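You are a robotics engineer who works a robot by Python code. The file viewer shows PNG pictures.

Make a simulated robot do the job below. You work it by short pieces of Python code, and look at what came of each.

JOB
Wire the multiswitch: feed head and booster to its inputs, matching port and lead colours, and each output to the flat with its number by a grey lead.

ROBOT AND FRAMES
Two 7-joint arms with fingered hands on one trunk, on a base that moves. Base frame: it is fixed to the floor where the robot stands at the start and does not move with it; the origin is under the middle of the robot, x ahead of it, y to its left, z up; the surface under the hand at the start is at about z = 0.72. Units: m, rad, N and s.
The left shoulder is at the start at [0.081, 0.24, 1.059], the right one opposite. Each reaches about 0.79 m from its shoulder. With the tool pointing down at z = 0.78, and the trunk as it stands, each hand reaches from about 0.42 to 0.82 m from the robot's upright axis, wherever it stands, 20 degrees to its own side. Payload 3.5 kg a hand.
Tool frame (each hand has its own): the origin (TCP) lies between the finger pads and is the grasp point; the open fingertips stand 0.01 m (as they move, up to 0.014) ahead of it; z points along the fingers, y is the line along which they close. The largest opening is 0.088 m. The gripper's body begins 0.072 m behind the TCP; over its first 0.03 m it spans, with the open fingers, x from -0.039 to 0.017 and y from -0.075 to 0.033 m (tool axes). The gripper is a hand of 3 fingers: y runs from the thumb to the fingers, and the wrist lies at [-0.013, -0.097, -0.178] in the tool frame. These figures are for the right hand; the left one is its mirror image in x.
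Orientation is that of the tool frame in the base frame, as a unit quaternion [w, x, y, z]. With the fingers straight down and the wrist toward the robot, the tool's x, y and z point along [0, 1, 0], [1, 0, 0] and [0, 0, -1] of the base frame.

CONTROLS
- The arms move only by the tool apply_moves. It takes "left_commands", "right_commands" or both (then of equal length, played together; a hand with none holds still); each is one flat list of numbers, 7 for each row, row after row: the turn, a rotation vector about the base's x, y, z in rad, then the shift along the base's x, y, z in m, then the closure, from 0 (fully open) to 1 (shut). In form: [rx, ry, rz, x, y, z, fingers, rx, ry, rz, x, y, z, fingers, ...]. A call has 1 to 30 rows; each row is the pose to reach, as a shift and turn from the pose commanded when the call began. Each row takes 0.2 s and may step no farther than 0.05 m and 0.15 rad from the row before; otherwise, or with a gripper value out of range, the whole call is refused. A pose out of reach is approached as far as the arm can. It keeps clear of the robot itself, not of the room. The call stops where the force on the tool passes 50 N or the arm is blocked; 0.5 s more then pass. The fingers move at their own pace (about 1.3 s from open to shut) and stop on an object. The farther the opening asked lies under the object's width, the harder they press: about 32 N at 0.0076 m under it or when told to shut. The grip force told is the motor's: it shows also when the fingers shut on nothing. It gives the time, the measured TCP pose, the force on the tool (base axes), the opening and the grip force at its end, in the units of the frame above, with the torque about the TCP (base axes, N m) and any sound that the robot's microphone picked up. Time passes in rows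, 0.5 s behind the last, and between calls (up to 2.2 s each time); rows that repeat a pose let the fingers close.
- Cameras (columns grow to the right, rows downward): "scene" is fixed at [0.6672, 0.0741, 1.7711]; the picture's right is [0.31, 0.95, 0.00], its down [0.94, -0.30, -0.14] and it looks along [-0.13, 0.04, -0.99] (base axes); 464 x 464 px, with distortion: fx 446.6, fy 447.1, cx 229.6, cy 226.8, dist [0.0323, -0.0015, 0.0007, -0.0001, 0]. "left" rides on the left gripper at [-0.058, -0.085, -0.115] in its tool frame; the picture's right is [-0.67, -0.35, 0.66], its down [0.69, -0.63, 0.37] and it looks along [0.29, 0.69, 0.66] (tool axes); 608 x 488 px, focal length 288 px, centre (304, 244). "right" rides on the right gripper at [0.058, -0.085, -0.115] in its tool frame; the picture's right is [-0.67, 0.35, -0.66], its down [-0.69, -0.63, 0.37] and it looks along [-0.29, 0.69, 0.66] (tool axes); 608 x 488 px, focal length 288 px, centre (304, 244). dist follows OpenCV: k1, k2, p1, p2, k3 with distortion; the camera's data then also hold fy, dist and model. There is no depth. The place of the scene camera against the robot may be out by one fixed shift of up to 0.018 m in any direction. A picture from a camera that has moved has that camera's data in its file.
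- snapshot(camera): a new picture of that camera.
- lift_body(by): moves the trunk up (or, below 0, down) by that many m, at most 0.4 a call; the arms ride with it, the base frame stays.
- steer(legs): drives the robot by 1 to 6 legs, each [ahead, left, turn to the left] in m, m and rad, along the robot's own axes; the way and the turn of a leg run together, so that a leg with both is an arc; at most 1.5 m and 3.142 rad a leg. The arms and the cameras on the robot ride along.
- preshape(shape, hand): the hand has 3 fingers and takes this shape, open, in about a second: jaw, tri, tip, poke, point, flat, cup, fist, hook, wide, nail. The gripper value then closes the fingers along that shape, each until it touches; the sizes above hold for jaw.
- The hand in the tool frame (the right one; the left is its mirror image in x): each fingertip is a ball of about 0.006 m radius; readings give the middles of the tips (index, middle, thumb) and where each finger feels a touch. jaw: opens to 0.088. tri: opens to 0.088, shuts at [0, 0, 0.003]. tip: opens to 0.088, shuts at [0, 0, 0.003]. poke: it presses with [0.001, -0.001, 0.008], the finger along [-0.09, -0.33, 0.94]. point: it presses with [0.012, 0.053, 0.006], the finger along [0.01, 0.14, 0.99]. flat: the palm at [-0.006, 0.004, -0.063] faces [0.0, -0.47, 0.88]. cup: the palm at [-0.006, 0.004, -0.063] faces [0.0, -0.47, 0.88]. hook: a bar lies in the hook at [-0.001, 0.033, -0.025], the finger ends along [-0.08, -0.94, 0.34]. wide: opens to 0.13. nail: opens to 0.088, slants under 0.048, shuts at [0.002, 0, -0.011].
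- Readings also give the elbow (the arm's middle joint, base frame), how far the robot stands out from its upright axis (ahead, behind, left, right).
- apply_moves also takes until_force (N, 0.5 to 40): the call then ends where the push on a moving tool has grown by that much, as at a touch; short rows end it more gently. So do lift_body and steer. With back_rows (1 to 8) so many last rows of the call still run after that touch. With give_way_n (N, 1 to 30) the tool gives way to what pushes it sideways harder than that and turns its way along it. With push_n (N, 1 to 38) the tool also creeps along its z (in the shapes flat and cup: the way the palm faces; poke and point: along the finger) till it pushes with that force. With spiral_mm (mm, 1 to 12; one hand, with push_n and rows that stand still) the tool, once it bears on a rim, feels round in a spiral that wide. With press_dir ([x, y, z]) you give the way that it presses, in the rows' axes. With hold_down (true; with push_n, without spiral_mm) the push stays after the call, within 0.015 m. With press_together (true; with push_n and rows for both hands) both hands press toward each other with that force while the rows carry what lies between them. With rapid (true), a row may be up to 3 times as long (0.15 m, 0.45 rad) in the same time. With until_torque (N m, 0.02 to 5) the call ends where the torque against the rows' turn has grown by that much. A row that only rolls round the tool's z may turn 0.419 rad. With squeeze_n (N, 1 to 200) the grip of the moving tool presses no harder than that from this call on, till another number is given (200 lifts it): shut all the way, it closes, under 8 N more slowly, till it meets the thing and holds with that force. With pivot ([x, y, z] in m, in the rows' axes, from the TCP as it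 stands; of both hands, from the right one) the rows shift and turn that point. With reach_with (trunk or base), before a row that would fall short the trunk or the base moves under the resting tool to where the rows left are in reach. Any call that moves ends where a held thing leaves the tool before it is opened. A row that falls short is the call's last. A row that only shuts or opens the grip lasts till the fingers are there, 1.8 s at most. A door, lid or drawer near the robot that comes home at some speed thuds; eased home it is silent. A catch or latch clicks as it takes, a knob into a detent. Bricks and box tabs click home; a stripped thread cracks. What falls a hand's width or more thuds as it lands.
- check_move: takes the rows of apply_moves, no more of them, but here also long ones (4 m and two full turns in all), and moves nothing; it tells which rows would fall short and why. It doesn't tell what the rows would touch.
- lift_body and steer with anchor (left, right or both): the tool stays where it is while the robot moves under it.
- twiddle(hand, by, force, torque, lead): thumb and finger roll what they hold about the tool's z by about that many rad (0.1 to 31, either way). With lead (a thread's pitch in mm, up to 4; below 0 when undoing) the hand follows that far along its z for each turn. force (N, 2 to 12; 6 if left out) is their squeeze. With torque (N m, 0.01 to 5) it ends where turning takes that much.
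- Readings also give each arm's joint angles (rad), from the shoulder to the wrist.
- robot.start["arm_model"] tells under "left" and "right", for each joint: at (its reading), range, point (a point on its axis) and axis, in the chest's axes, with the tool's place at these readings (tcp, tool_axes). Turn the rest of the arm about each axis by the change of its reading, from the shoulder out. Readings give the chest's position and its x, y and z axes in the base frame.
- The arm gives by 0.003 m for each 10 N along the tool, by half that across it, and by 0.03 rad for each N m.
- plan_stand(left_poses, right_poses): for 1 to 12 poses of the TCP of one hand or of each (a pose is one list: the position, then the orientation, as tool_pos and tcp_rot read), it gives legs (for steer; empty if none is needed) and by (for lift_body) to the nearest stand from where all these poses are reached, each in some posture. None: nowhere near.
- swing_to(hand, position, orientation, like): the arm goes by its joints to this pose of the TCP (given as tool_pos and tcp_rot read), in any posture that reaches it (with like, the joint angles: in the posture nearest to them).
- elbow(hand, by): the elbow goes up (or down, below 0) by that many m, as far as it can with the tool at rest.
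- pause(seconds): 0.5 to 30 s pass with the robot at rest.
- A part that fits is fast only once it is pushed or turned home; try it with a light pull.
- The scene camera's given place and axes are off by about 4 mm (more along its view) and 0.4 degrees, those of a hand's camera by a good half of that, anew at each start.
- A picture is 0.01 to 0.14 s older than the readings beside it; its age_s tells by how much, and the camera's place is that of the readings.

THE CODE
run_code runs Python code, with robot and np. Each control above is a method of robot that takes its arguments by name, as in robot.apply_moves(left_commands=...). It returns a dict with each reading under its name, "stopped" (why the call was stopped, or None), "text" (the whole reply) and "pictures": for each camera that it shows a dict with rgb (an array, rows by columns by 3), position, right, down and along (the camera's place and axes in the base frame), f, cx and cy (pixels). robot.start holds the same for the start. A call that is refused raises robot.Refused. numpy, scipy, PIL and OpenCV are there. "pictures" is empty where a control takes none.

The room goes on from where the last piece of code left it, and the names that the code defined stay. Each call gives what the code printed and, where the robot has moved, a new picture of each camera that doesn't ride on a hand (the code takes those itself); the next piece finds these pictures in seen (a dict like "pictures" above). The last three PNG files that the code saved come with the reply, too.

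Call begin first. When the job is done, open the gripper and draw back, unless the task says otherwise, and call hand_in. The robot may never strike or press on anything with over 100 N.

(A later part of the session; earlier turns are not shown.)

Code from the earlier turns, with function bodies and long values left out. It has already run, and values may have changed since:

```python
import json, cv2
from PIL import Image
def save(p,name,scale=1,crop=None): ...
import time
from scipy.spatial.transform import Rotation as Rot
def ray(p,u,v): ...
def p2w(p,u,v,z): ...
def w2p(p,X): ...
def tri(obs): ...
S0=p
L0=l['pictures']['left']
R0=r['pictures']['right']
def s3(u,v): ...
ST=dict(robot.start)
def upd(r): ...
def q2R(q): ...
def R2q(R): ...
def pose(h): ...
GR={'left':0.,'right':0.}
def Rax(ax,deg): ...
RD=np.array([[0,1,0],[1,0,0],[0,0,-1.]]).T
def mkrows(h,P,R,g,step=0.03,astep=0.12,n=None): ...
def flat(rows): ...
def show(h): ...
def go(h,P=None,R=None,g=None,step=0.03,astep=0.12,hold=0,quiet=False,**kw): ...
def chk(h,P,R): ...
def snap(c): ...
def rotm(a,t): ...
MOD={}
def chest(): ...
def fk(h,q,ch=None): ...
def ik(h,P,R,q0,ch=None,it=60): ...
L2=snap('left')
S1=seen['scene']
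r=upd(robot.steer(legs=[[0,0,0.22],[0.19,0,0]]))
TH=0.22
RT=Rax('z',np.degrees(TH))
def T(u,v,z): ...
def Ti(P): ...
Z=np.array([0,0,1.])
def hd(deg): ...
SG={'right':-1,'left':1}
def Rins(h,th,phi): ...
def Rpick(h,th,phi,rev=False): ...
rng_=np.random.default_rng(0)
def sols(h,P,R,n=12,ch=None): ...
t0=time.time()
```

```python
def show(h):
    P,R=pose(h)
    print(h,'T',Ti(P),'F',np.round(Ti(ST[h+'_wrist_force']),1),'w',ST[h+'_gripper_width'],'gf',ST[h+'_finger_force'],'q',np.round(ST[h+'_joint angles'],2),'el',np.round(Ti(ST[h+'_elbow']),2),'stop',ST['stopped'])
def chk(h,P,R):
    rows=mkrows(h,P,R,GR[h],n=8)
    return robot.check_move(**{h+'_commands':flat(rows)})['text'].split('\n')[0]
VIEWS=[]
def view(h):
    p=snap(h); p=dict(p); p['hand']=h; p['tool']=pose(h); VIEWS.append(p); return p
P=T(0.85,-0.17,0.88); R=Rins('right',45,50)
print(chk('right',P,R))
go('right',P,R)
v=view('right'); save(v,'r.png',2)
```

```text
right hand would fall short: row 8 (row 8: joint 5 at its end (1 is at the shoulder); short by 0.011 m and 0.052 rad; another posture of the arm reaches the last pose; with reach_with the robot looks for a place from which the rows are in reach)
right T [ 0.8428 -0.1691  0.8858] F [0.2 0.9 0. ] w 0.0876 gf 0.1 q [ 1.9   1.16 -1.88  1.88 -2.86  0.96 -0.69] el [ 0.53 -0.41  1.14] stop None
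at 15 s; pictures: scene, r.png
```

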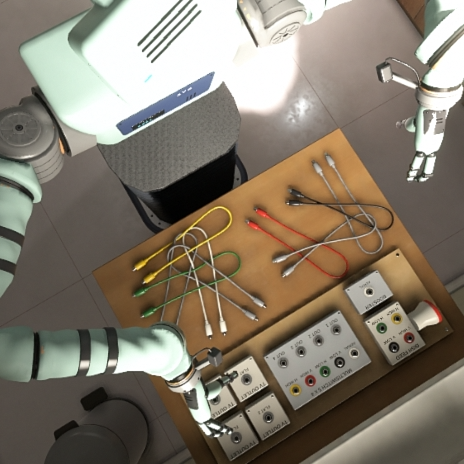

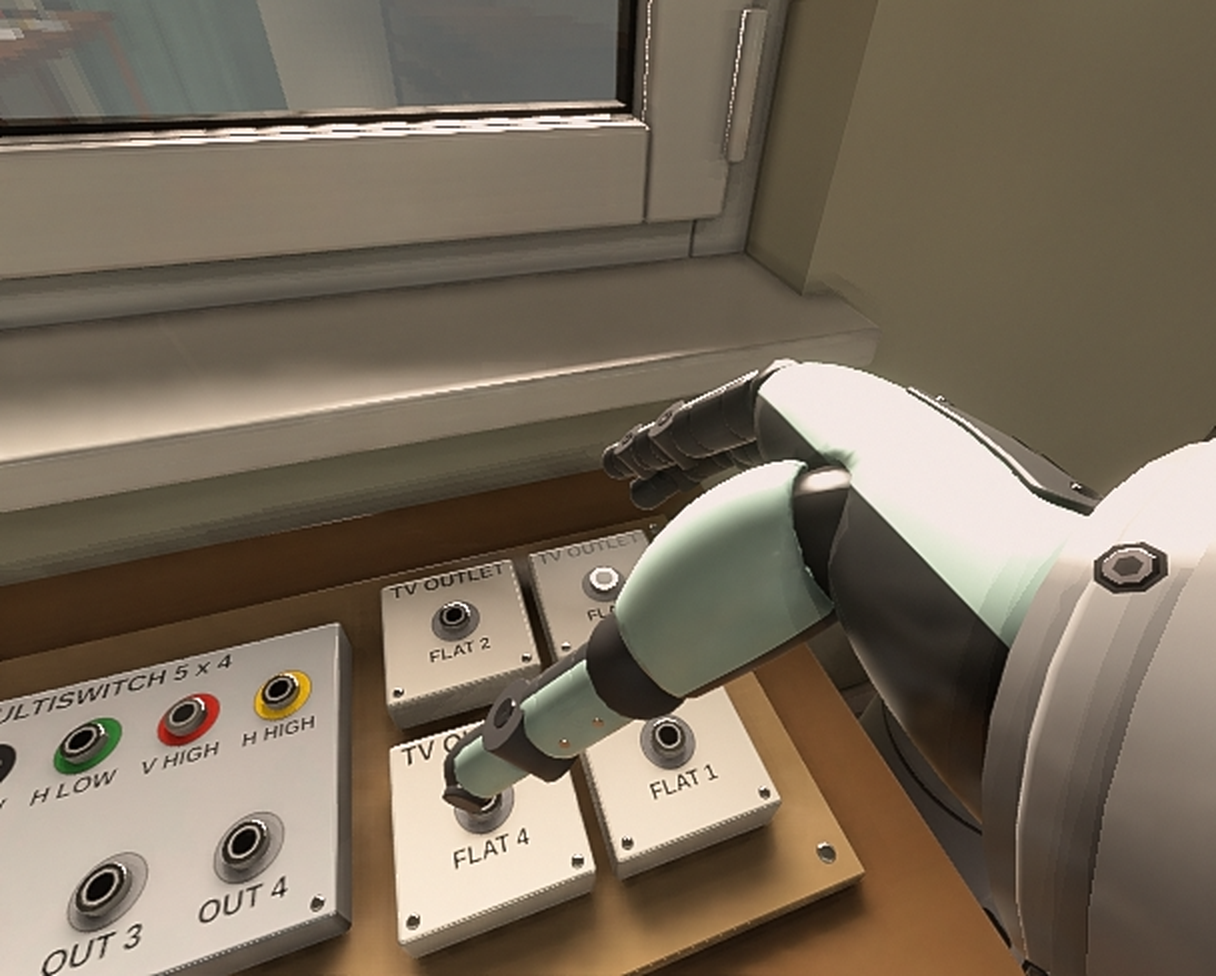

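```python
go('right',T(0.72,-0.15,1.0),Rins('right',50,70))
def swing(h,P,R,like=None):
    kw={} if like is None else dict(like=[float(x) for x in like])
    r=upd(robot.swing_to(hand=h,position=[float(x) for x in P],orientation=R2q(R),**kw)); show(h); return r
P=T(0.74,-0.12,0.98); R=Rins('right',45,55)
q,ok=ik('right',P,R,[1.4,0.7,-1.2,1.7,0.5,-0.9,2.0]); print(q,ok,Ti(fk('right',q)[2][3]))
swing('right',P,R,q)
```

```text
right T [ 0.7201 -0.1486  0.9985] F [ 0.3  0.2 -0.5] w 0.0876 gf 0.0 q [ 2.24  1.5  -1.89  2.3  -2.44  0.89 -1.12] el [ 0.44 -0.47  1.21] stop None
[ 1.2843  1.1044 -0.7949  2.2723  1.2103 -1.7529  2.7788] True [ 0.5097 -0.4448  1.0318]
right T [ 0.739  -0.1191  0.98  ] F [-0.1  0.6  0.2] w 0.0877 gf 0.1 q [ 1.27  1.11 -0.77  2.29  1.22 -1.76  2.78] el [ 0.51 -0.45  1.03] stop None
at 20 s; pictures: scene
```

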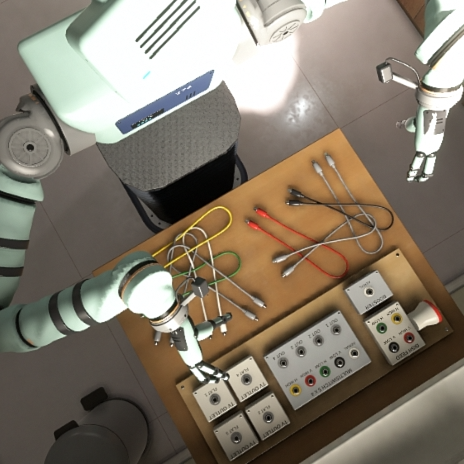

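```python
def sheet(ims,name,cols=2,scale=1):
    ims=[Image.fromarray(i['rgb'] if isinstance(i,dict) else i) if not isinstance(i,Image.Image) else i for i in ims]
    ims=[i.resize((int(i.width*scale),int(i.height*scale)),Image.LANCZOS) for i in ims] if scale!=1 else ims
    w=max(i.width for i in ims);h_=max(i.height for i in ims)
    S=Image.new('RGB',(w*cols,h_*((len(ims)+cols-1)//cols)))
    for k,i in enumerate(ims): S.paste(i,((k%cols)*w,(k//cols)*h_))
    S.save(name)
n0=len(VIEWS)
for (u,v_,z,th,phi) in [(0.87,-0.24,0.86,60,50),(0.88,-0.10,0.86,60,55),(0.88,0.0,0.86,65,75),(0.87,0.13,0.87,60,75),(0.84,0.08,0.86,45,50),(0.85,-0.06,0.85,45,30)]:
    P=T(u,v_,z);R=Rins('right',th,phi); c=chk('right',P,R); print(c)
    if 'every' in c:
        go('right',P,R,hold=2); view('right')
sheet(VIEWS[n0:],'r.png',2)
```

```text
every row is in reach
right T [ 0.8694 -0.2409  0.8603] F [-0.7  0.7 -0.3] w 0.0877 gf 0.0 q [ 1.18  1.04 -0.84  1.64  1.06 -1.37  2.16] el [ 0.5  -0.44  1.  ] stop None
every row is in reach
right T [ 0.8812 -0.1006  0.8584] F [ 0.1 -0.1 -0.1] w 0.0877 gf 0.0 q [ 1.32  0.72 -0.93  1.52  1.   -1.5   2.27] el [ 0.56 -0.35  0.98] stop None
every row is in reach
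right T [ 0.8801 -0.0004  0.8621] F [-1.  -0.7  0.2] w 0.0877 gf 0.0 q [ 1.46  0.53 -0.99  1.3   1.09 -1.34  1.87] el [ 0.58 -0.28  0.99] stop None
every row is in reach
right T [0.8706 0.1311 0.8689] F [0.3 0.  0.5] w 0.0877 gf 0.0 q [ 1.59  0.2  -1.02  1.    0.97 -1.26  1.97] el [ 0.58 -0.18  1.01] stop None
every row is in reach
right T [0.8408 0.08   0.8595] F [ 1.  -0.6 -0.1] w 0.0877 gf 0.1 q [ 1.34  0.29 -0.98  1.44  0.66 -1.65  2.74] el [ 0.57 -0.23  0.94] stop None
every row is in reach
right T [ 0.8498 -0.0598  0.8509] F [ 0.3 -0.2 -0.2] w 0.0877 gf 0.0 q [ 1.    0.24 -0.55  1.62  0.4  -1.94  2.66] el [ 0.51 -0.25  0.86] stop None
at 30 s; pictures: scene, r.png
```

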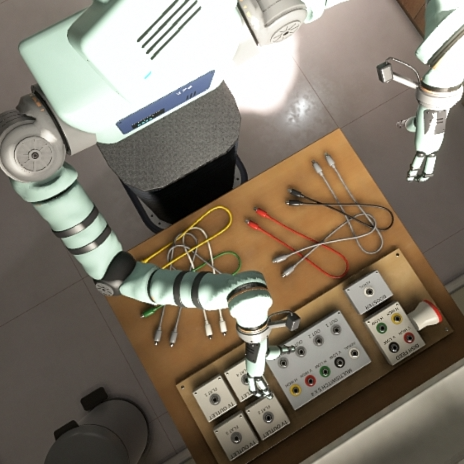

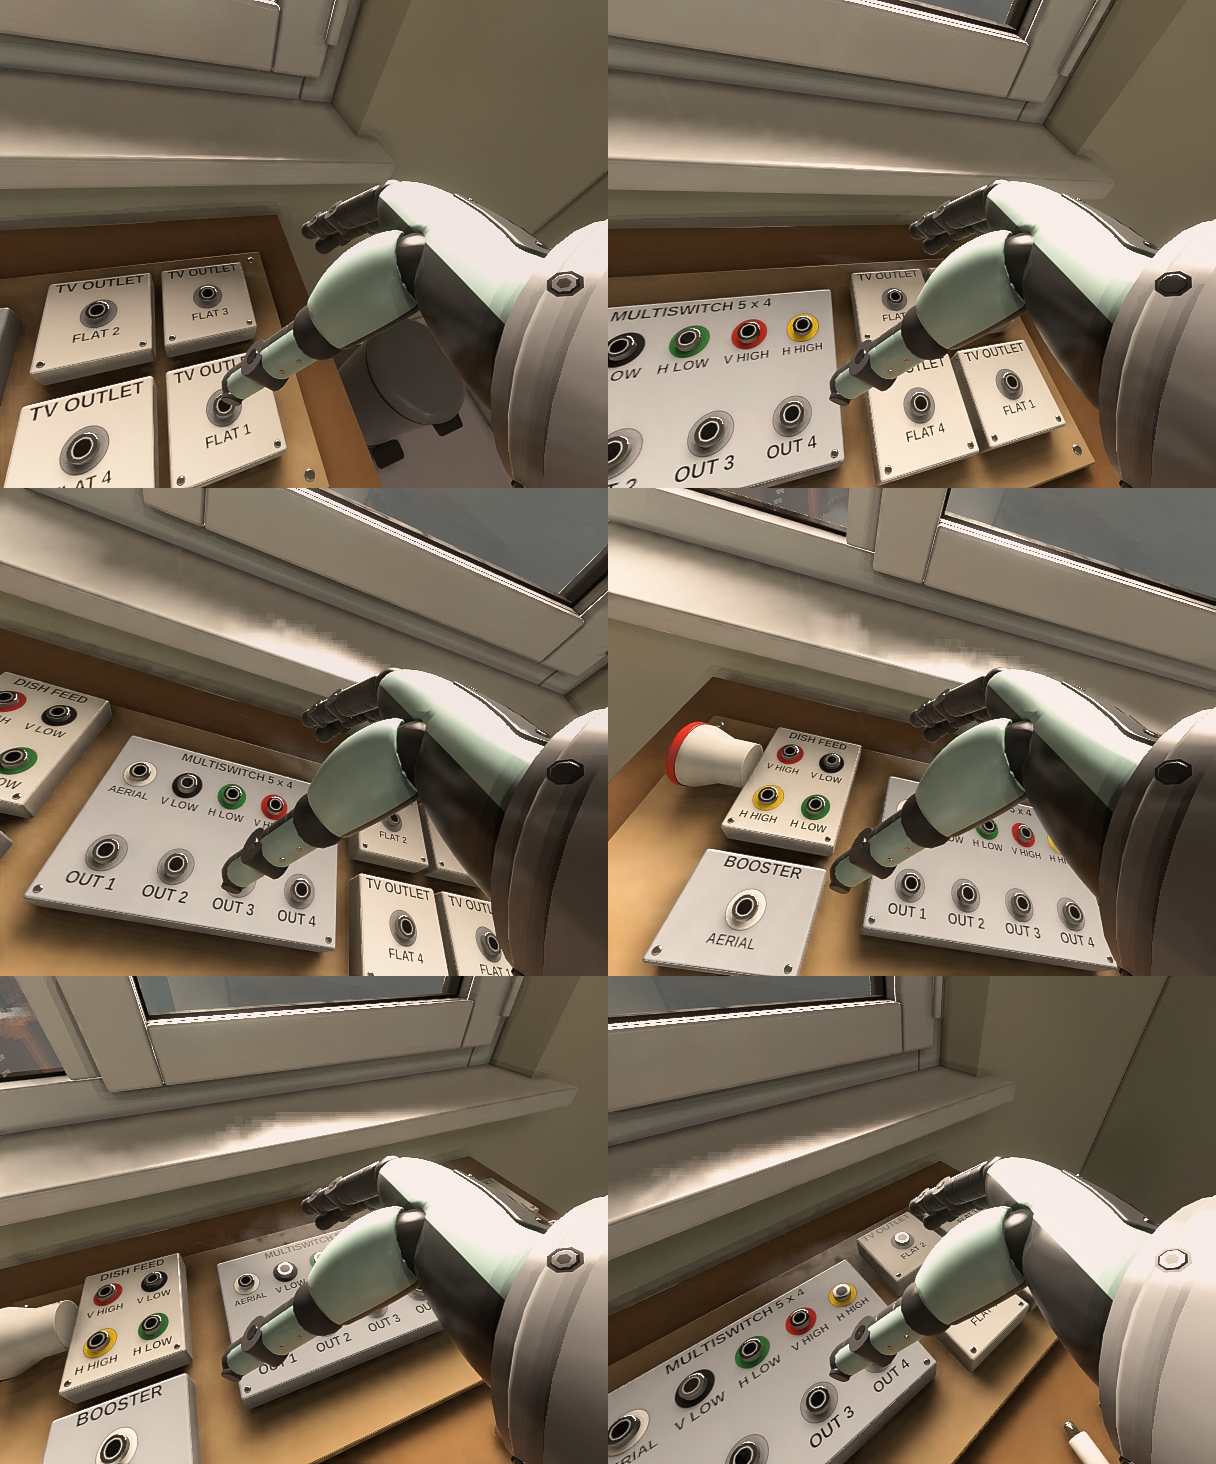

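```python
go('right',T(0.70,-0.30,0.95),Rins('right',60,70))
def mirror(q): return None
P=T(0.74,0.22,0.98); R=Rins('left',55,-65)
for s in sols('left',P,R,20): print(s)
print(ST['left_joint angles'])
print(chk('left',P,R))
```

```text
right T [ 0.6977 -0.3003  0.9513] F [-0.5  0.4  0.7] w 0.0877 gf 0.1 q [ 0.53  0.98  0.24  2.2   1.62 -1.89  1.71] el [ 0.39 -0.48  0.91] stop None
(np.float64(0.3420746260278045), array([ 0.9741,  1.3275, -0.4157,  2.1712,  1.4439, -1.4885,  2.1011]), array([0.4364, 0.4978, 1.0334]))
(np.float64(0.32783827375767505), array([ 1.2353,  1.5169, -0.7901,  2.1854, -2.4226,  1.2342, -1.6801]), array([0.4252, 0.5042, 1.0969]))
(np.float64(0.3232037869556743), array([ 1.3231,  1.5478, -0.9015,  2.1901,  1.3878, -1.1835,  2.1548]), array([0.4233, 0.5035, 1.11  ]))
(np.float64(0.31461705675031526), array([ 1.5492,  1.5961, -1.1781,  2.1987,  1.3532, -1.0814,  2.1802]), array([0.4198, 0.5003, 1.1362]))
(np.float64(0.31326431256651377), array([ 2.1225,  1.6057, -1.8576,  2.2   ,  1.2567, -0.8846,  2.2498]), array([0.4156, 0.486 , 1.1872]))
(np.float64(0.2914306342508217), array([-0.7487,  2.2742,  0.9981,  2.0518,  1.3286, -0.749 ,  2.2   ]), array([0.4017, 0.4652, 1.2043]))
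(np.float64(0.24689308001647037), array([ 0.9026,  0.3226,  0.2786,  2.1662,  1.484 , -2.6154,  1.9613]), array([0.4954, 0.2996, 0.8533]))
(np.float64(0.1870256232168157), array([-0.4546,  2.3786,  0.6398,  2.0662,  1.2769, -0.5805,  2.2823]), array([0.3996, 0.4414, 1.2397]))
(np.float64(0.13404479905239608), array([ 0.8774,  1.1321, -0.2168,  2.1647, -2.7283,  1.7194, -2.1219]), array([0.4483, 0.4782, 0.9798]))
(np.float64(0.10955347134526372), array([-0.3468,  2.4561,  0.4901,  2.0723,  1.2211, -0.4799,  2.3512]), array([0.3987, 0.424 , 1.2587]))
(np.float64(0.10628833809993421), array([ 1.2673, -0.2951,  0.8311,  2.1875,  0.8484, -2.7158,  1.219 ]), array([0.5141, 0.1081, 0.9075]))
(np.float64(0.08269371113790491), array([-0.32  ,  2.4829,  0.4484,  2.0739, -2.1746,  0.4474, -0.9858]), array([0.3986, 0.4178, 1.2645]))
(np.float64(0.03982717048614243), array([ 1.3608, -0.3616,  0.9486,  2.1915,  0.668 , -2.6132,  1.0188]), array([0.5142, 0.086 , 0.9276]))
(np.float64(0.0369526534524347), array([ 1.365 , -0.3645,  0.9539,  2.1919,  0.66  , -2.6082,  1.0099]), array([0.5141, 0.085 , 0.9285]))
(np.float64(0.006226425146442338), array([ 2.6789, -0.0889,  2.5594,  2.1777, -0.6148, -1.2906, -0.6623]), array([0.4798, 0.0602, 1.2536]))
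(np.float64(0.0), array([ 1.4349, -0.4014,  1.0397,  2.1938,  1.6592,  2.5398,  1.9944]), array([0.514 , 0.072 , 0.9433]))
(np.float64(0.0), array([-0.2567,  2.5656,  0.3413,  2.0796,  1.0826, -0.3545,  2.5062]), array([0.3985, 0.3982, 1.2805]))
(np.float64(0.0), array([ 2.3247, -0.4014,  2.1008,  2.1938, -0.3072, -1.7718, -0.1779]), array([0.4986, 0.0147, 1.1369]))
(np.float64(0.0), array([ 2.3246, -0.4014,  2.1007,  2.1938, -0.3071, -1.7719, -0.1778]), array([0.4986, 0.0147, 1.1369]))
[0.148, 1.567, 0.581, 2.255, 2.093, -1.609, 0.883]
every row is in reach
at 32 s; pictures: scene
```

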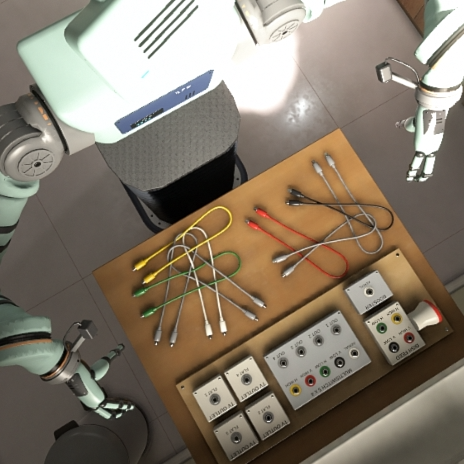

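```python
go('left',T(0.74,0.22,0.98),Rins('left',55,-65))
n1=len(VIEWS)
for (u,v_,z,th,phi) in [(0.90,0.23,0.86,60,-50),(0.88,0.10,0.86,60,-55),(0.88,0.0,0.86,65,-75),(0.87,-0.13,0.87,60,-75),(0.85,-0.08,0.86,45,-50),(0.85,0.12,0.85,45,-30)]:
    P=T(u,v_,z);R=Rins('left',th,phi); c=chk('left',P,R); print(c)
    if 'every' in c:
        go('left',P,R,hold=2); view('left')
sheet(VIEWS[n1:],'l.png',2)
```

```text
left T [0.7383 0.221  0.9807] F [-0.1 -0.2 -1.1] w 0.0874 gf 0.0 q [ 1.01  1.39 -0.46  2.2   1.45 -1.45  2.13] el [0.43 0.5  1.05] stop None
every row is in reach
left T [0.9011 0.2305 0.8586] F [-0.9 -0.9  0.1] w 0.0874 gf 0.1 q [ 1.16  0.89 -0.72  1.49  1.01 -1.4   2.03] el [0.52 0.41 0.97] stop None
every row is in reach
left T [0.8799 0.0998 0.8611] F [0.1 0.3 0.2] w 0.0874 gf 0.0 q [ 1.26  0.66 -0.8   1.53  0.96 -1.59  2.22] el [0.56 0.34 0.96] stop None
every row is in reach
left T [ 0.8799 -0.0013  0.8597] F [ 0.   0.  -0.1] w 0.0874 gf 0.1 q [ 1.4   0.48 -0.87  1.3   1.04 -1.41  1.83] el [0.58 0.28 0.98] stop None
every row is in reach
left T [ 0.8704 -0.1288  0.8688] F [ 0.8 -1.  -0.2] w 0.0874 gf 0.0 q [ 1.53  0.18 -0.91  1.03  0.9  -1.31  1.93] el [0.58 0.18 0.99] stop None
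every row is in reach
left T [ 0.8488 -0.0791  0.8621] F [0.4 0.7 0.3] w 0.0874 gf 0.0 q [ 1.3   0.24 -0.87  1.4   0.58 -1.64  2.64] el [0.56 0.22 0.92] stop None
every row is in reach
left T [0.8497 0.1201 0.8512] F [0.1 1.1 0.5] w 0.0874 gf 0.1 q [ 0.95  0.41 -0.52  1.72  0.5  -1.9   2.63] el [0.51 0.3  0.86] stop None
at 47 s; pictures: scene, l.png
```

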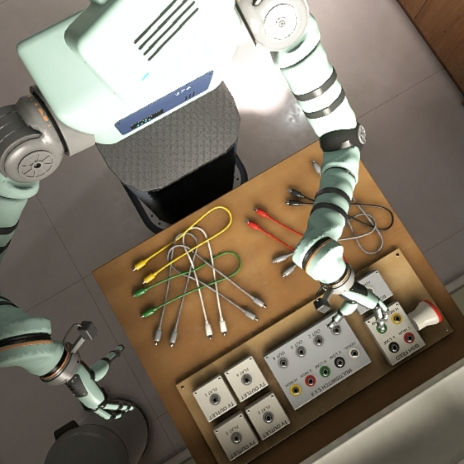

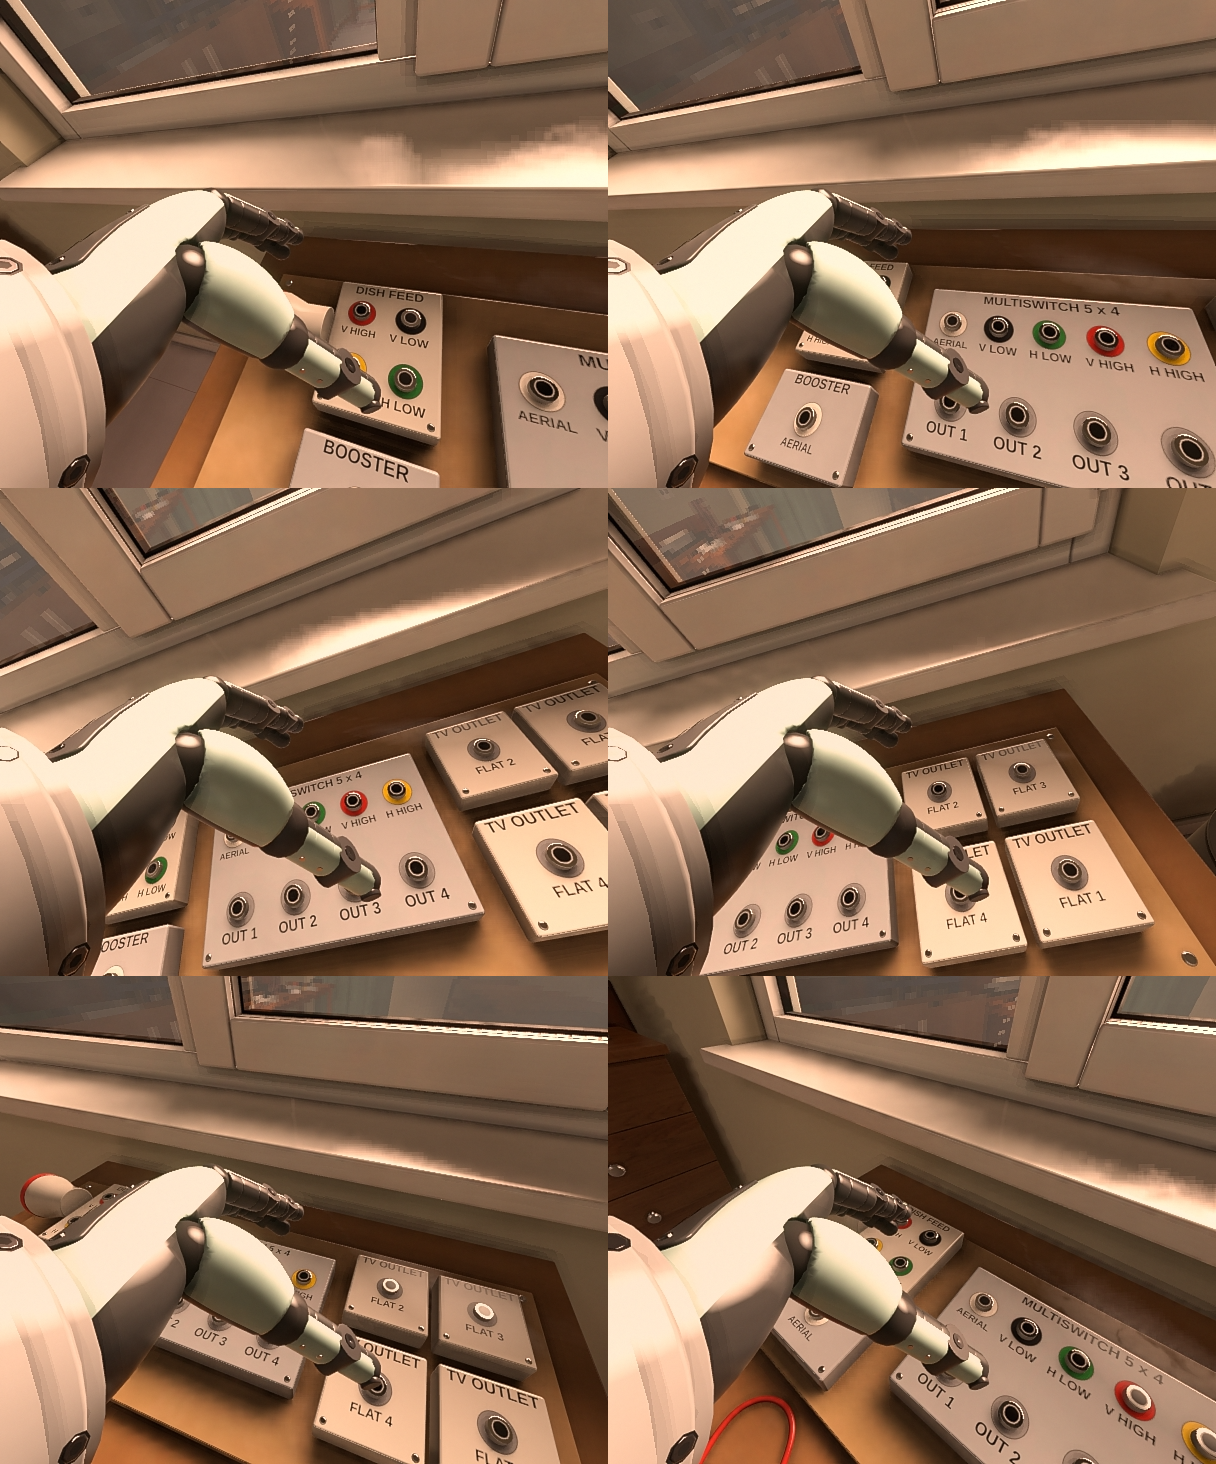

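```python
from scipy.optimize import least_squares
from scipy import ndimage as ndi
seeds={0:dict(f2=(453,614),f1=(667,734),hh=(278,689),vh=(186,713),hl=(87,741),o4=(245,840),o3=(103,887)),
1:dict(f2=(97,310),f3=(207,293),f4=(84,448)),
2:dict(vl=(622,346),hl=(688,338),vh=(749,331),hh=(803,325),o3=(708,433),o4=(792,414),f4=(920,403),f1=(1012,382),f2=(895,296)),
3:dict(aer=(139,770),vl=(188,782),hl=(233,793),vh=(275,805),o1=(104,849),o2=(177,863),o4=(302,889),f4=(405,927),f1=(492,944),f2=(394,818),dvl=(61,713),dhl=(15,757)),
4:dict(dvh=(790,751),dvl=(832,761),dhh=(767,794),dhl=(816,804),boo=(745,906),o1=(912,883),o2=(968,893),o3=(1021,903),o4=(1074,913),vh=(1025,833)),
5:dict(dvh=(106,1291),dvl=(153,1279),dhh=(100,1338),dhl=(152,1323),boo=(115,1447),aer=(245,1280)),
6:dict(hl=(751,1348),vh=(800,1318),o3=(816,1399),o2=(745,1454)),
7:dict(dvh=(362,310),dvl=(411,318),dhl=(406,378),aer=(543,388)),
8:dict(aer=(953,321),vl=(998,326),hl=(1049,332),vh=(1106,338),hh=(1170,344),boo=(805,416),o2=(1017,414),o3=(1098,430),o4=(1192,448)),
9:dict(vh=(353,800),hh=(397,789),o1=(236,908),o2=(292,895),o4=(416,868),f4=(563,854),f2=(484,746),f3=(589,717),dhl=(155,867)),
10:dict(f2=(938,789),f3=(1022,769),f1=(1070,870),o4=(850,899),o3=(794,909),o2=(745,918),hl=(786,840)),
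11:dict(f1=(498,1429),hh=(304,1276)),
12:dict(aer=(984,1300),vl=(1025,1328),hl=(1079,1359),o2=(1012,1413),dvl=(931,1235),dhl=(901,1263))}
def darkc(p,u,v):
    g=p['rgb'].astype(np.float32).mean(2); s=6;W=14
    pa=cv2.getRectSubPix(g,(2*W+1,2*W+1),(float(u),float(v)))
    pa=cv2.resize(pa,None,fx=s,fy=s,interpolation=cv2.INTER_CUBIC); c=(pa.shape[0]-1)/2
    ci=int(c); base=np.median(pa[ci-6:ci+7,ci-6:ci+7])
    rr=[];pts=[]
    for a in np.linspace(0,2*np.pi,36,endpoint=False):
        t=np.arange(0,W*s-2,0.5); val=ndi.map_coordinates(pa,[c+t*np.sin(a),c+t*np.cos(a)],order=1)
        k=np.argmax(val>base+22)
        if k>0: pts.append((t[k]*np.cos(a),t[k]*np.sin(a)));rr.append(t[k])
    pts=np.array(pts,np.float32);rr=np.array(rr); m=np.abs(rr-np.median(rr))<0.35*np.median(rr)
    if m.sum()<24: return None
    (x,y),(a,b),_=cv2.fitEllipse(pts[m]); return u+x/s,v+y/s,max(a,b)/s
OBS=[]
for i,d in seeds.items():
    for n,(u,v_) in d.items():
        u,v_=(u/2,v_/2) if i==0 else (u%608,v_%488)
        c=darkc(VIEWS[i],u,v_)
        if c: OBS.append((i,n,*c))
names=sorted({o[1] for o in OBS}); print(len(OBS),len(names))
def corr(p,c):
    Rc=np.array([p['right'],p['down'],p['along']]).T
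    q=dict(p); q['position']=p['position']+Rc@c[:3]; Rn=Rc@Rot.from_rotvec(c[3:6]).as_matrix()
    q['right'],q['down'],q['along']=Rn.T; q['f']=p['f']*(1+c[6]); return q
X0=np.array([tri([(VIEWS[o[0]],o[2],o[3]) for o in OBS if o[1]==n])[0] for n in names])
def res(x):
    cc={'right':x[:7],'left':x[7:14]}; X=x[14:].reshape(-1,3)
    V=[corr(p,cc[p['hand']]) for p in VIEWS[:13]]
    r=[w2p(V[i],X[names.index(n)])-[u,v] for i,n,u,v,_ in OBS]
    w=np.array([1/.003]*3+[1/.005]*3+[1/.002])*0.4
    return np.r_[np.ravel(r),x[:7]*w,x[7:14]*w]
x0=np.r_[np.zeros(14),X0.ravel()]
print('before',np.sqrt(np.mean(res(x0)**2)))
s=least_squares(res,x0,loss='soft_l1',f_scale=0.7,x_scale=0.001)
print('after',np.sqrt(np.mean(res(s.x)**2))); print(s.x[:7],s.x[7:14])
CC={'right':s.x[:7],'left':s.x[7:14]}
PORT={n:X for n,X in zip(names,s.x[14:].reshape(-1,3))}
for n in names: print(n,Ti(PORT[n]))
rr=res(s.x)[:-14].reshape(-1,2)
for i in range(13): print(i,np.round(rr[[o[0]==i for o in OBS]].mean(0),2),np.round(rr[[o[0]==i for o in OBS]].std(0),2))
print('dia',np.median([o[4]*((PORT[o[1]]-VIEWS[o[0]]['position'])@VIEWS[o[0]]['along'])/288 for o in OBS]))
```

```text
68 18
before 2.0622729996091995
after 0.5937073551496406
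[ 0.003   0.0034 -0.0019  0.0055  0.0004  0.0014 -0.0007] [-0.0008 -0.0011 -0.0008  0.0008  0.0025 -0.0032 -0.0004]
aer [0.9172 0.1033 0.7623]
boo [0.8234 0.2069 0.756 ]
dhh [0.7735 0.1379 1.0152]
dhl [0.9003 0.1852 0.7679]
dvh [0.9451 0.2241 0.7709]
dvl [ 1.4241  0.2002 -0.1341]
f1 [ 0.8477 -0.2096  0.7622]
f2 [ 0.9361 -0.1282  0.7633]
f3 [ 0.9367 -0.2079  0.7639]
f4 [ 0.8462 -0.1291  0.7626]
hh [ 0.9192 -0.0484  0.7619]
hl [0.917  0.0272 0.7656]
o1 [0.8555 0.0961 0.7609]
o2 [0.8562 0.0498 0.7617]
o3 [0.8566 0.0041 0.7617]
o4 [ 0.8568 -0.0421  0.7616]
vh [ 0.9187 -0.0103  0.7626]
vl [0.9214 0.0665 0.7553]
0 [-0.32 -0.41] [0.16 0.38]
1 [0.15 0.06] [0.15 0.04]
2 [0.55 0.42] [0.52 0.45]
3 [-0.03 -0.54] [0.22 0.32]
4 [-0.02  0.22] [0.23 0.24]
5 [-0.78 -1.52] [0.05 0.01]
6 [-0.24  0.53] [0.38 0.29]
7 [ 0.12 -0.14] [0.09 0.13]
8 [0.71 0.37] [0.94 0.25]
9 [-0.11 -0.54] [0.18 0.23]
10 [-0.22  0.45] [0.54 0.22]
11 [ 0.07 -0.66] [0. 0.]
12 [-1.46  0.09] [0.74 0.41]
dia 0.009311983846429155
at 47 s; pictures: none, as the robot has not moved
```

```python
OBS2=[]
for i,d in seeds.items():
    for n,(u,v_) in d.items():
        u,v_=(u/2-.25,v_/2-.25) if i==0 else (u%608,v_%488)
        c=darkc(VIEWS[i],u,v_)
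        if c and np.hypot(c[0]-u,c[1]-v_)<2: OBS2.append((i,n,c[0],c[1],1))
        else: OBS2.append((i,n,u,v_,0.5))
print('seed-vs-auto',np.mean([[o[2]-(seeds[o[0]][o[1]][0]%608),o[3]-seeds[o[0]][o[1]][1]%488] for o in OBS2 if o[4]==1 and o[0]>0],0))
grp=lambda n: 0 if n[0]=='d' else 1 if n=='boo' else 2 if n[0]=='f' else 3
X0=np.array([tri([(VIEWS[o[0]],o[2],o[3]) for o in OBS2 if o[1]==n])[0] for n in names])
def unpack(x):
    cc={'right':x[:7],'left':x[7:14]}; zz=x[14:18]; XY=x[18:54].reshape(-1,2); dv=x[54:].reshape(-1,6)
    X=np.array([[*XY[k],zz[grp(n)]] for k,n in enumerate(names)]); return cc,X,dv
def res(x):
    cc,X,dv=unpack(x)
    V=[corr(corr(p,cc[p['hand']]),np.r_[dv[i],0]) for i,p in enumerate(VIEWS[:13])]
    r=[(w2p(V[i],X[names.index(n)])-[u,v])*w/0.3 for i,n,u,v,w in OBS2]
    w=np.array([1/.0025]*3+[1/.004]*3+[1/.001])
    return np.r_[np.ravel(r),x[:7]*w,x[7:14]*w,(dv*np.array([1/.0004]*3+[1/.001]*3)).ravel()]
x0=np.r_[np.zeros(14),[.762]*4,X0[:,:2].ravel(),np.zeros(78)]
s=least_squares(res,x0,loss='soft_l1',f_scale=2,x_scale=0.001)
CC,X,dv=unpack(s.x); print(CC); print(dv*1000); print(np.sqrt(np.mean(res(s.x)[:2*len(OBS2)]**2))*.3)
PORT={n:X[k] for k,n in enumerate(names)}
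for n in names: print(n,Ti(PORT[n]))
```

```text
seed-vs-auto [-0.3041 -0.3139]
{'right': array([ 0.003 ,  0.0013,  0.0003, -0.0049, -0.0032,  0.0001,  0.0004]), 'left': array([ 0.001 , -0.0012,  0.0002,  0.0003, -0.0042,  0.0001, -0.0001])}
[[-0.0369 -0.3583  0.0178  0.3592 -0.3191  0.7577]
 [-0.0622 -0.0421  0.1855 -0.1674  0.3816  0.3579]
 [ 0.0984  0.7291  0.9897 -0.5233  0.2058 -0.1724]
 [ 0.0543 -0.5332 -0.3804  0.8389 -0.281  -0.8447]
 [ 0.4602  0.4893  0.2936 -0.3891  0.4975 -0.6744]
 [-0.7123 -1.0893 -0.2734  0.759  -0.8293  0.8562]
 [ 0.1488  0.715  -0.6143 -1.2239  0.1136 -0.256 ]
 [ 0.0402 -0.4557  0.1176  0.8218  0.2342  0.2175]
 [ 0.5928  0.4837  0.0597 -0.5068  0.4694 -0.7609]
 [ 0.0109 -0.2917 -0.0664  0.1844 -0.2078 -0.7993]
 [-0.1236  0.2113 -0.6583 -0.4853  0.0074  1.6925]
 [ 0.1946 -0.3136  0.2074  0.4339  0.0485 -0.5463]
 [-0.8101  0.3415  0.2097 -0.3967 -0.8378  0.4903]]
0.3256582555791056
aer [0.9183 0.104  0.7609]
boo [0.8229 0.2046 0.7616]
dhh [0.9046 0.2266 0.7577]
dhl [0.9046 0.1861 0.7577]
dvh [0.953  0.2273 0.7577]
dvl [0.9531 0.1865 0.7577]
f1 [ 0.8481 -0.209   0.7612]
f2 [ 0.9374 -0.128   0.7612]
f3 [ 0.9382 -0.2079  0.7612]
f4 [ 0.8473 -0.1291  0.7612]
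hh [ 0.9198 -0.0482  0.7609]
hl [0.919  0.0278 0.7609]
o1 [0.8561 0.0961 0.7609]
o2 [0.8566 0.0499 0.7609]
o3 [0.8568 0.0042 0.7609]
o4 [ 0.8574 -0.0419  0.7609]
vh [ 0.9194 -0.0102  0.7609]
vl [0.9185 0.0658 0.7609]
at 47 s; pictures: none, as the robot has not moved
```

```python
CMD={h:pose(h) for h in ['left','right']}
def resync(h): CMD[h]=pose(h)
def blend(h,k=0.25):
    P,R=CMD[h]; Pm,Rm=pose(h); dr=Rot.from_matrix(Rm@R.T).as_rotvec()
    if np.linalg.norm(P-Pm)>0.004 or np.linalg.norm(dr)>0.03: CMD[h]=(Pm,Rm); return False
    CMD[h]=(P+k*(Pm-P),Rot.from_rotvec(k*dr).as_matrix()@R); return True
def mkrows(h,P,R,g,step=0.03,astep=0.12,n=None):
    p0,R0_=CMD[h]
    dp=(np.zeros(3) if P is None else np.array(P,float)-p0)
    rv=np.zeros(3) if R is None else Rot.from_matrix(R@R0_.T).as_rotvec()
    if n is None: n=max(1,int(np.ceil(max(np.linalg.norm(dp)/step,np.linalg.norm(rv)/astep))))
    return [list(rv*(i+1)/n)+list(dp*(i+1)/n)+[g] for i in range(n)]
def run(h,rows,k=0.25,**kw):
    r=upd(robot.apply_moves(**{h+'_commands':flat(rows)},**kw))
    if r['stopped'] or 'push_n' in kw or 'give_way_n' in kw: resync(h); r['ok']=not r['stopped']
    else:
        e=np.array(rows[-1]); CMD[h]=(CMD[h][0]+e[3:6],Rot.from_rotvec(e[:3]).as_matrix()@CMD[h][1]); r['ok']=blend(h,k)
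    return r
def go(h,P=None,R=None,g=None,step=0.03,astep=0.12,hold=0,quiet=False,k=0.25,**kw):
    if g is not None: GR[h]=g
    for it in range(6):
        rows=mkrows(h,P,R,GR[h],step,astep)
        last=len(rows)+hold<=30
        rows=(rows+[rows[-1]]*hold)[:30]
        r=run(h,rows,k,**kw)
        if last or r['stopped']: break
    if not quiet or not r['ok']: show(h)
    if not r['ok'] and not r['stopped']: print('  !! off target')
    return r
def view(h):
    p=dict(snap(h)); p['hand']=h; Pm,Rm=pose(h); Pc,Rc=CMD[h]
    D=Rc@Rm.T
    p['position']=Pc+D@(p['position']-Pm)
    for k in ('right','down','along'): p[k]=D@p[k]
    p=corr(p,CC[h]); p['tool']=(Pc.copy(),Rc.copy()); p['tools']={k:(CMD[k][0].copy(),CMD[k][1].copy()) for k in CMD}; return p
def camtool(h):
    p=view(h); P,R=p['tool']; return R.T@(p['position']-P),R.T@np.array([p['right'],p['down'],p['along']]).T
CT={h:camtool(h) for h in CMD}; print(CT)
def campose(h,P,R):
    c,A=CT[h]; A=R@A; return dict(position=P+R@c,right=A[:,0],down=A[:,1],along=A[:,2],f=288.,cx=304.,cy=244.)
# look at left pile with left hand, right pile with right hand
P=T(0.70,0.31,0.84); R=Rins('left',70,-80); print(chk('left',P,R)); 
go('left',T(0.78,0.2,0.9),Rins('left',60,-60)); go('left',P,R,hold=1); vl=view('left')
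P=T(0.70,-0.24,0.85); R=Rins('right',75,80); print(chk('right',P,R)); go('right',P,R,hold=1); vr=view('right')
save(vl,'l.png',2); save(vr,'r.png',2)
```

```text
{'left': (array([-0.0614, -0.0851, -0.1132]), array([[-0.6684,  0.6854,  0.289 ],
       [-0.3455, -0.6301,  0.6954],
       [ 0.6588,  0.3649,  0.6579]])), 'right': (array([ 0.0543, -0.0852, -0.1151]), array([[-0.6712, -0.6851, -0.2833],
       [ 0.3521, -0.6308,  0.6915],
       [-0.6524,  0.3643,  0.6645]]))}
every row is in reach
left T [0.7812 0.2007 0.8979] F [-0.1  0.4 -0.8] w 0.0874 gf 0.0 q [ 0.84  0.81 -0.29  2.04  1.16 -1.87  2.04] el [0.47 0.42 0.9 ] stop None
left T [0.6999 0.3087 0.8381] F [-0.5  0.7  0.5] w 0.0874 gf 0.1 q [ 0.36  1.06  0.01  2.11  1.36 -1.48  1.31] el [0.35 0.5  0.91] stop None
every row is in reach
right T [ 0.7    -0.2383  0.8494] F [-0.1  0.3  0. ] w 0.0877 gf 0.2 q [ 0.58  0.83 -0.12  2.22  1.31 -1.93  1.59] el [ 0.41 -0.44  0.87] stop None
at 52 s; pictures: scene, l.png, r.png
```

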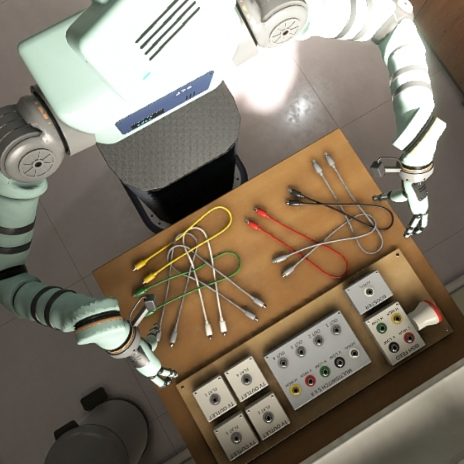

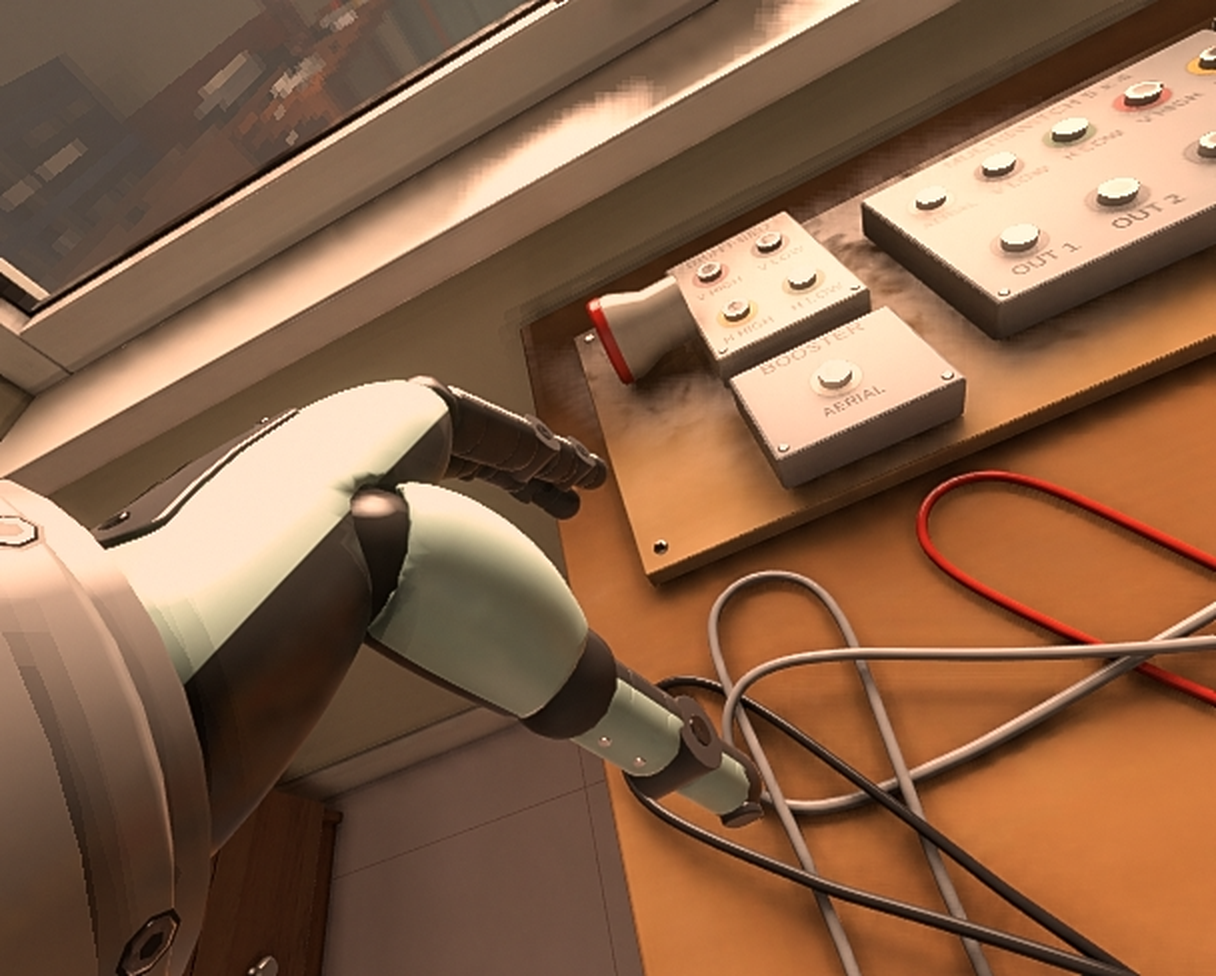

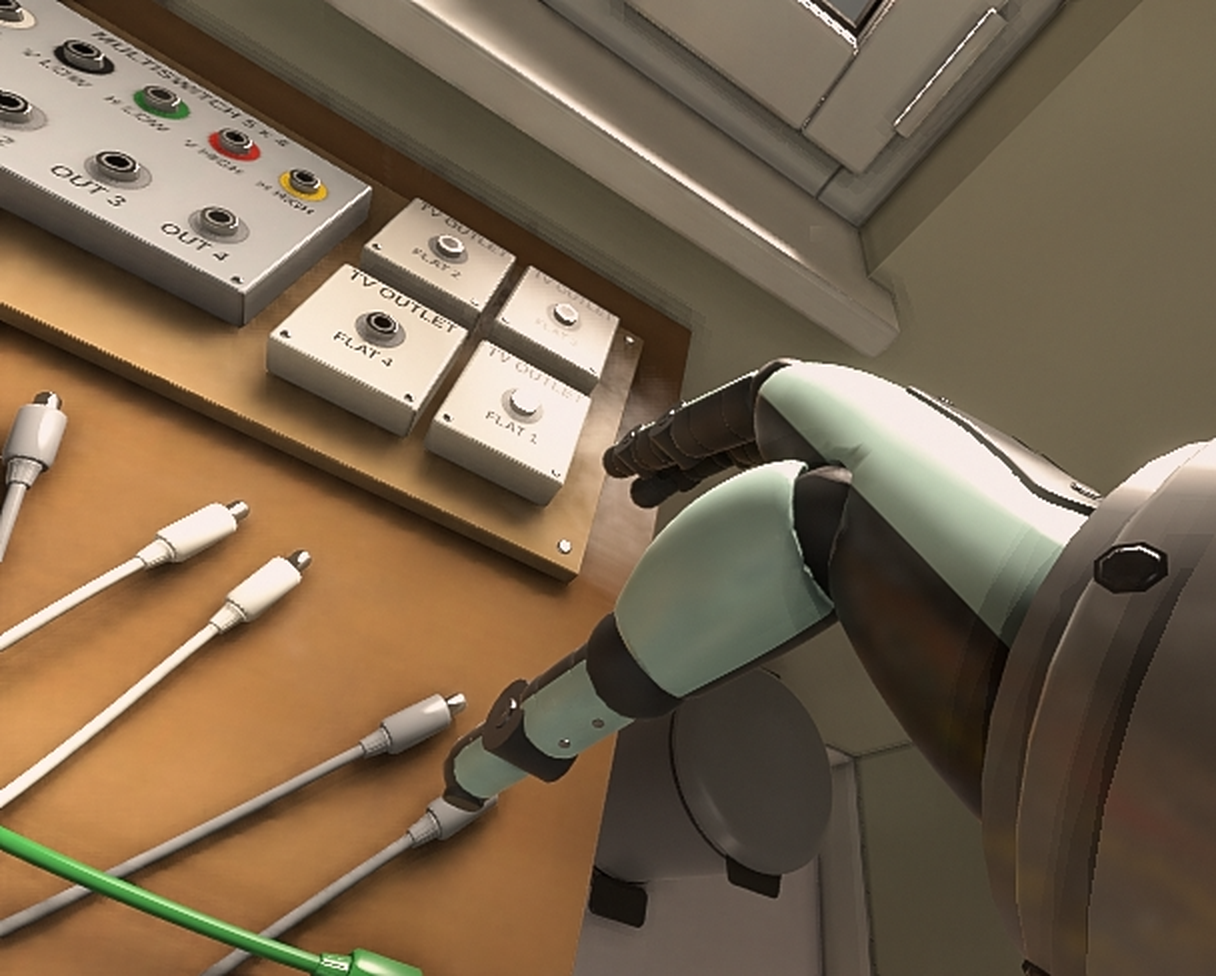

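```python
def ortho(p,u0,u1,v0,v1,z,ppm=3000,grid=0.05,marks=None):
    H=int((u1-u0)*ppm);W=int((v1-v0)*ppm)
    uu,vv=np.meshgrid(u1-(np.arange(H)+.5)/ppm,v1-(np.arange(W)+.5)/ppm,indexing='ij')
    X=np.stack([uu,vv,np.full_like(uu,z)],-1)@RT.T
    px=w2p(p,X).astype(np.float32); px[((X-p['position'])@p['along'])<0.01]=-10
    im=cv2.remap(p['rgb'],px[...,0],px[...,1],cv2.INTER_CUBIC)
    im=np.ascontiguousarray(im)
    if grid:
        for u in np.arange(np.ceil(u0/grid),u1/grid)*grid:
            y=int((u1-u)*ppm); cv2.putText(im,'%.2f'%u,(0,y+4),0,0.45,(0,255,255),1)
            for v in np.arange(np.ceil(v0/grid),v1/grid)*grid:
                x=int((v1-v)*ppm); cv2.drawMarker(im,(x,y),(0,255,255),cv2.MARKER_CROSS,7,1)
        for v in np.arange(np.ceil(v0/grid),v1/grid)*grid:
            cv2.putText(im,'%.2f'%v,(int((v1-v)*ppm)-16,12),0,0.45,(0,255,255),1)
    for m in marks or []:
        cv2.circle(im,(int((v1-m[1])*ppm),int((u1-m[0])*ppm)),3,(255,0,255),-1)
    return im
P=T(0.62,0.27,0.85); R=Rins('left',95,-85); print(chk('left',P,R)); go('left',P,R,hold=1); vl=view('left')
P=T(0.58,-0.22,0.85); R=Rins('right',95,85); print(chk('right',P,R)); go('right',P,R,hold=1); vr=view('right')
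save(ortho(vl,0.45,0.82,-0.02,0.38,0.725),'l.png'); save(ortho(vr,0.45,0.82,-0.34,0.04,0.725),'r.png')
```

```text
every row is in reach
left T [0.6187 0.2701 0.8487] F [-0.2 -0.8 -0.4] w 0.0874 gf 0.0 q [ 0.58  1.23 -0.34  2.5   1.41 -2.04  1.81] el [0.39 0.5  0.96] stop None
right hand would fall short: row 6, 7, 8 (row 6: joint 4 at its end (1 is at the shoulder); short by 0.006 m and 0.017 rad; the last pose is in reach with the trunk moved by 0.05 m; with reach_with the robot looks for a place from which the rows are in reach)
right T [ 0.6158 -0.2251  0.8492] F [ 0.1 -0.  -0.6] w 0.0877 gf 0.0 q [ 0.58  0.88 -0.26  2.52  1.49 -2.4   1.94] el [ 0.41 -0.45  0.88] stop None
  !! off target
at 55 s; pictures: scene, l.png, r.png
```

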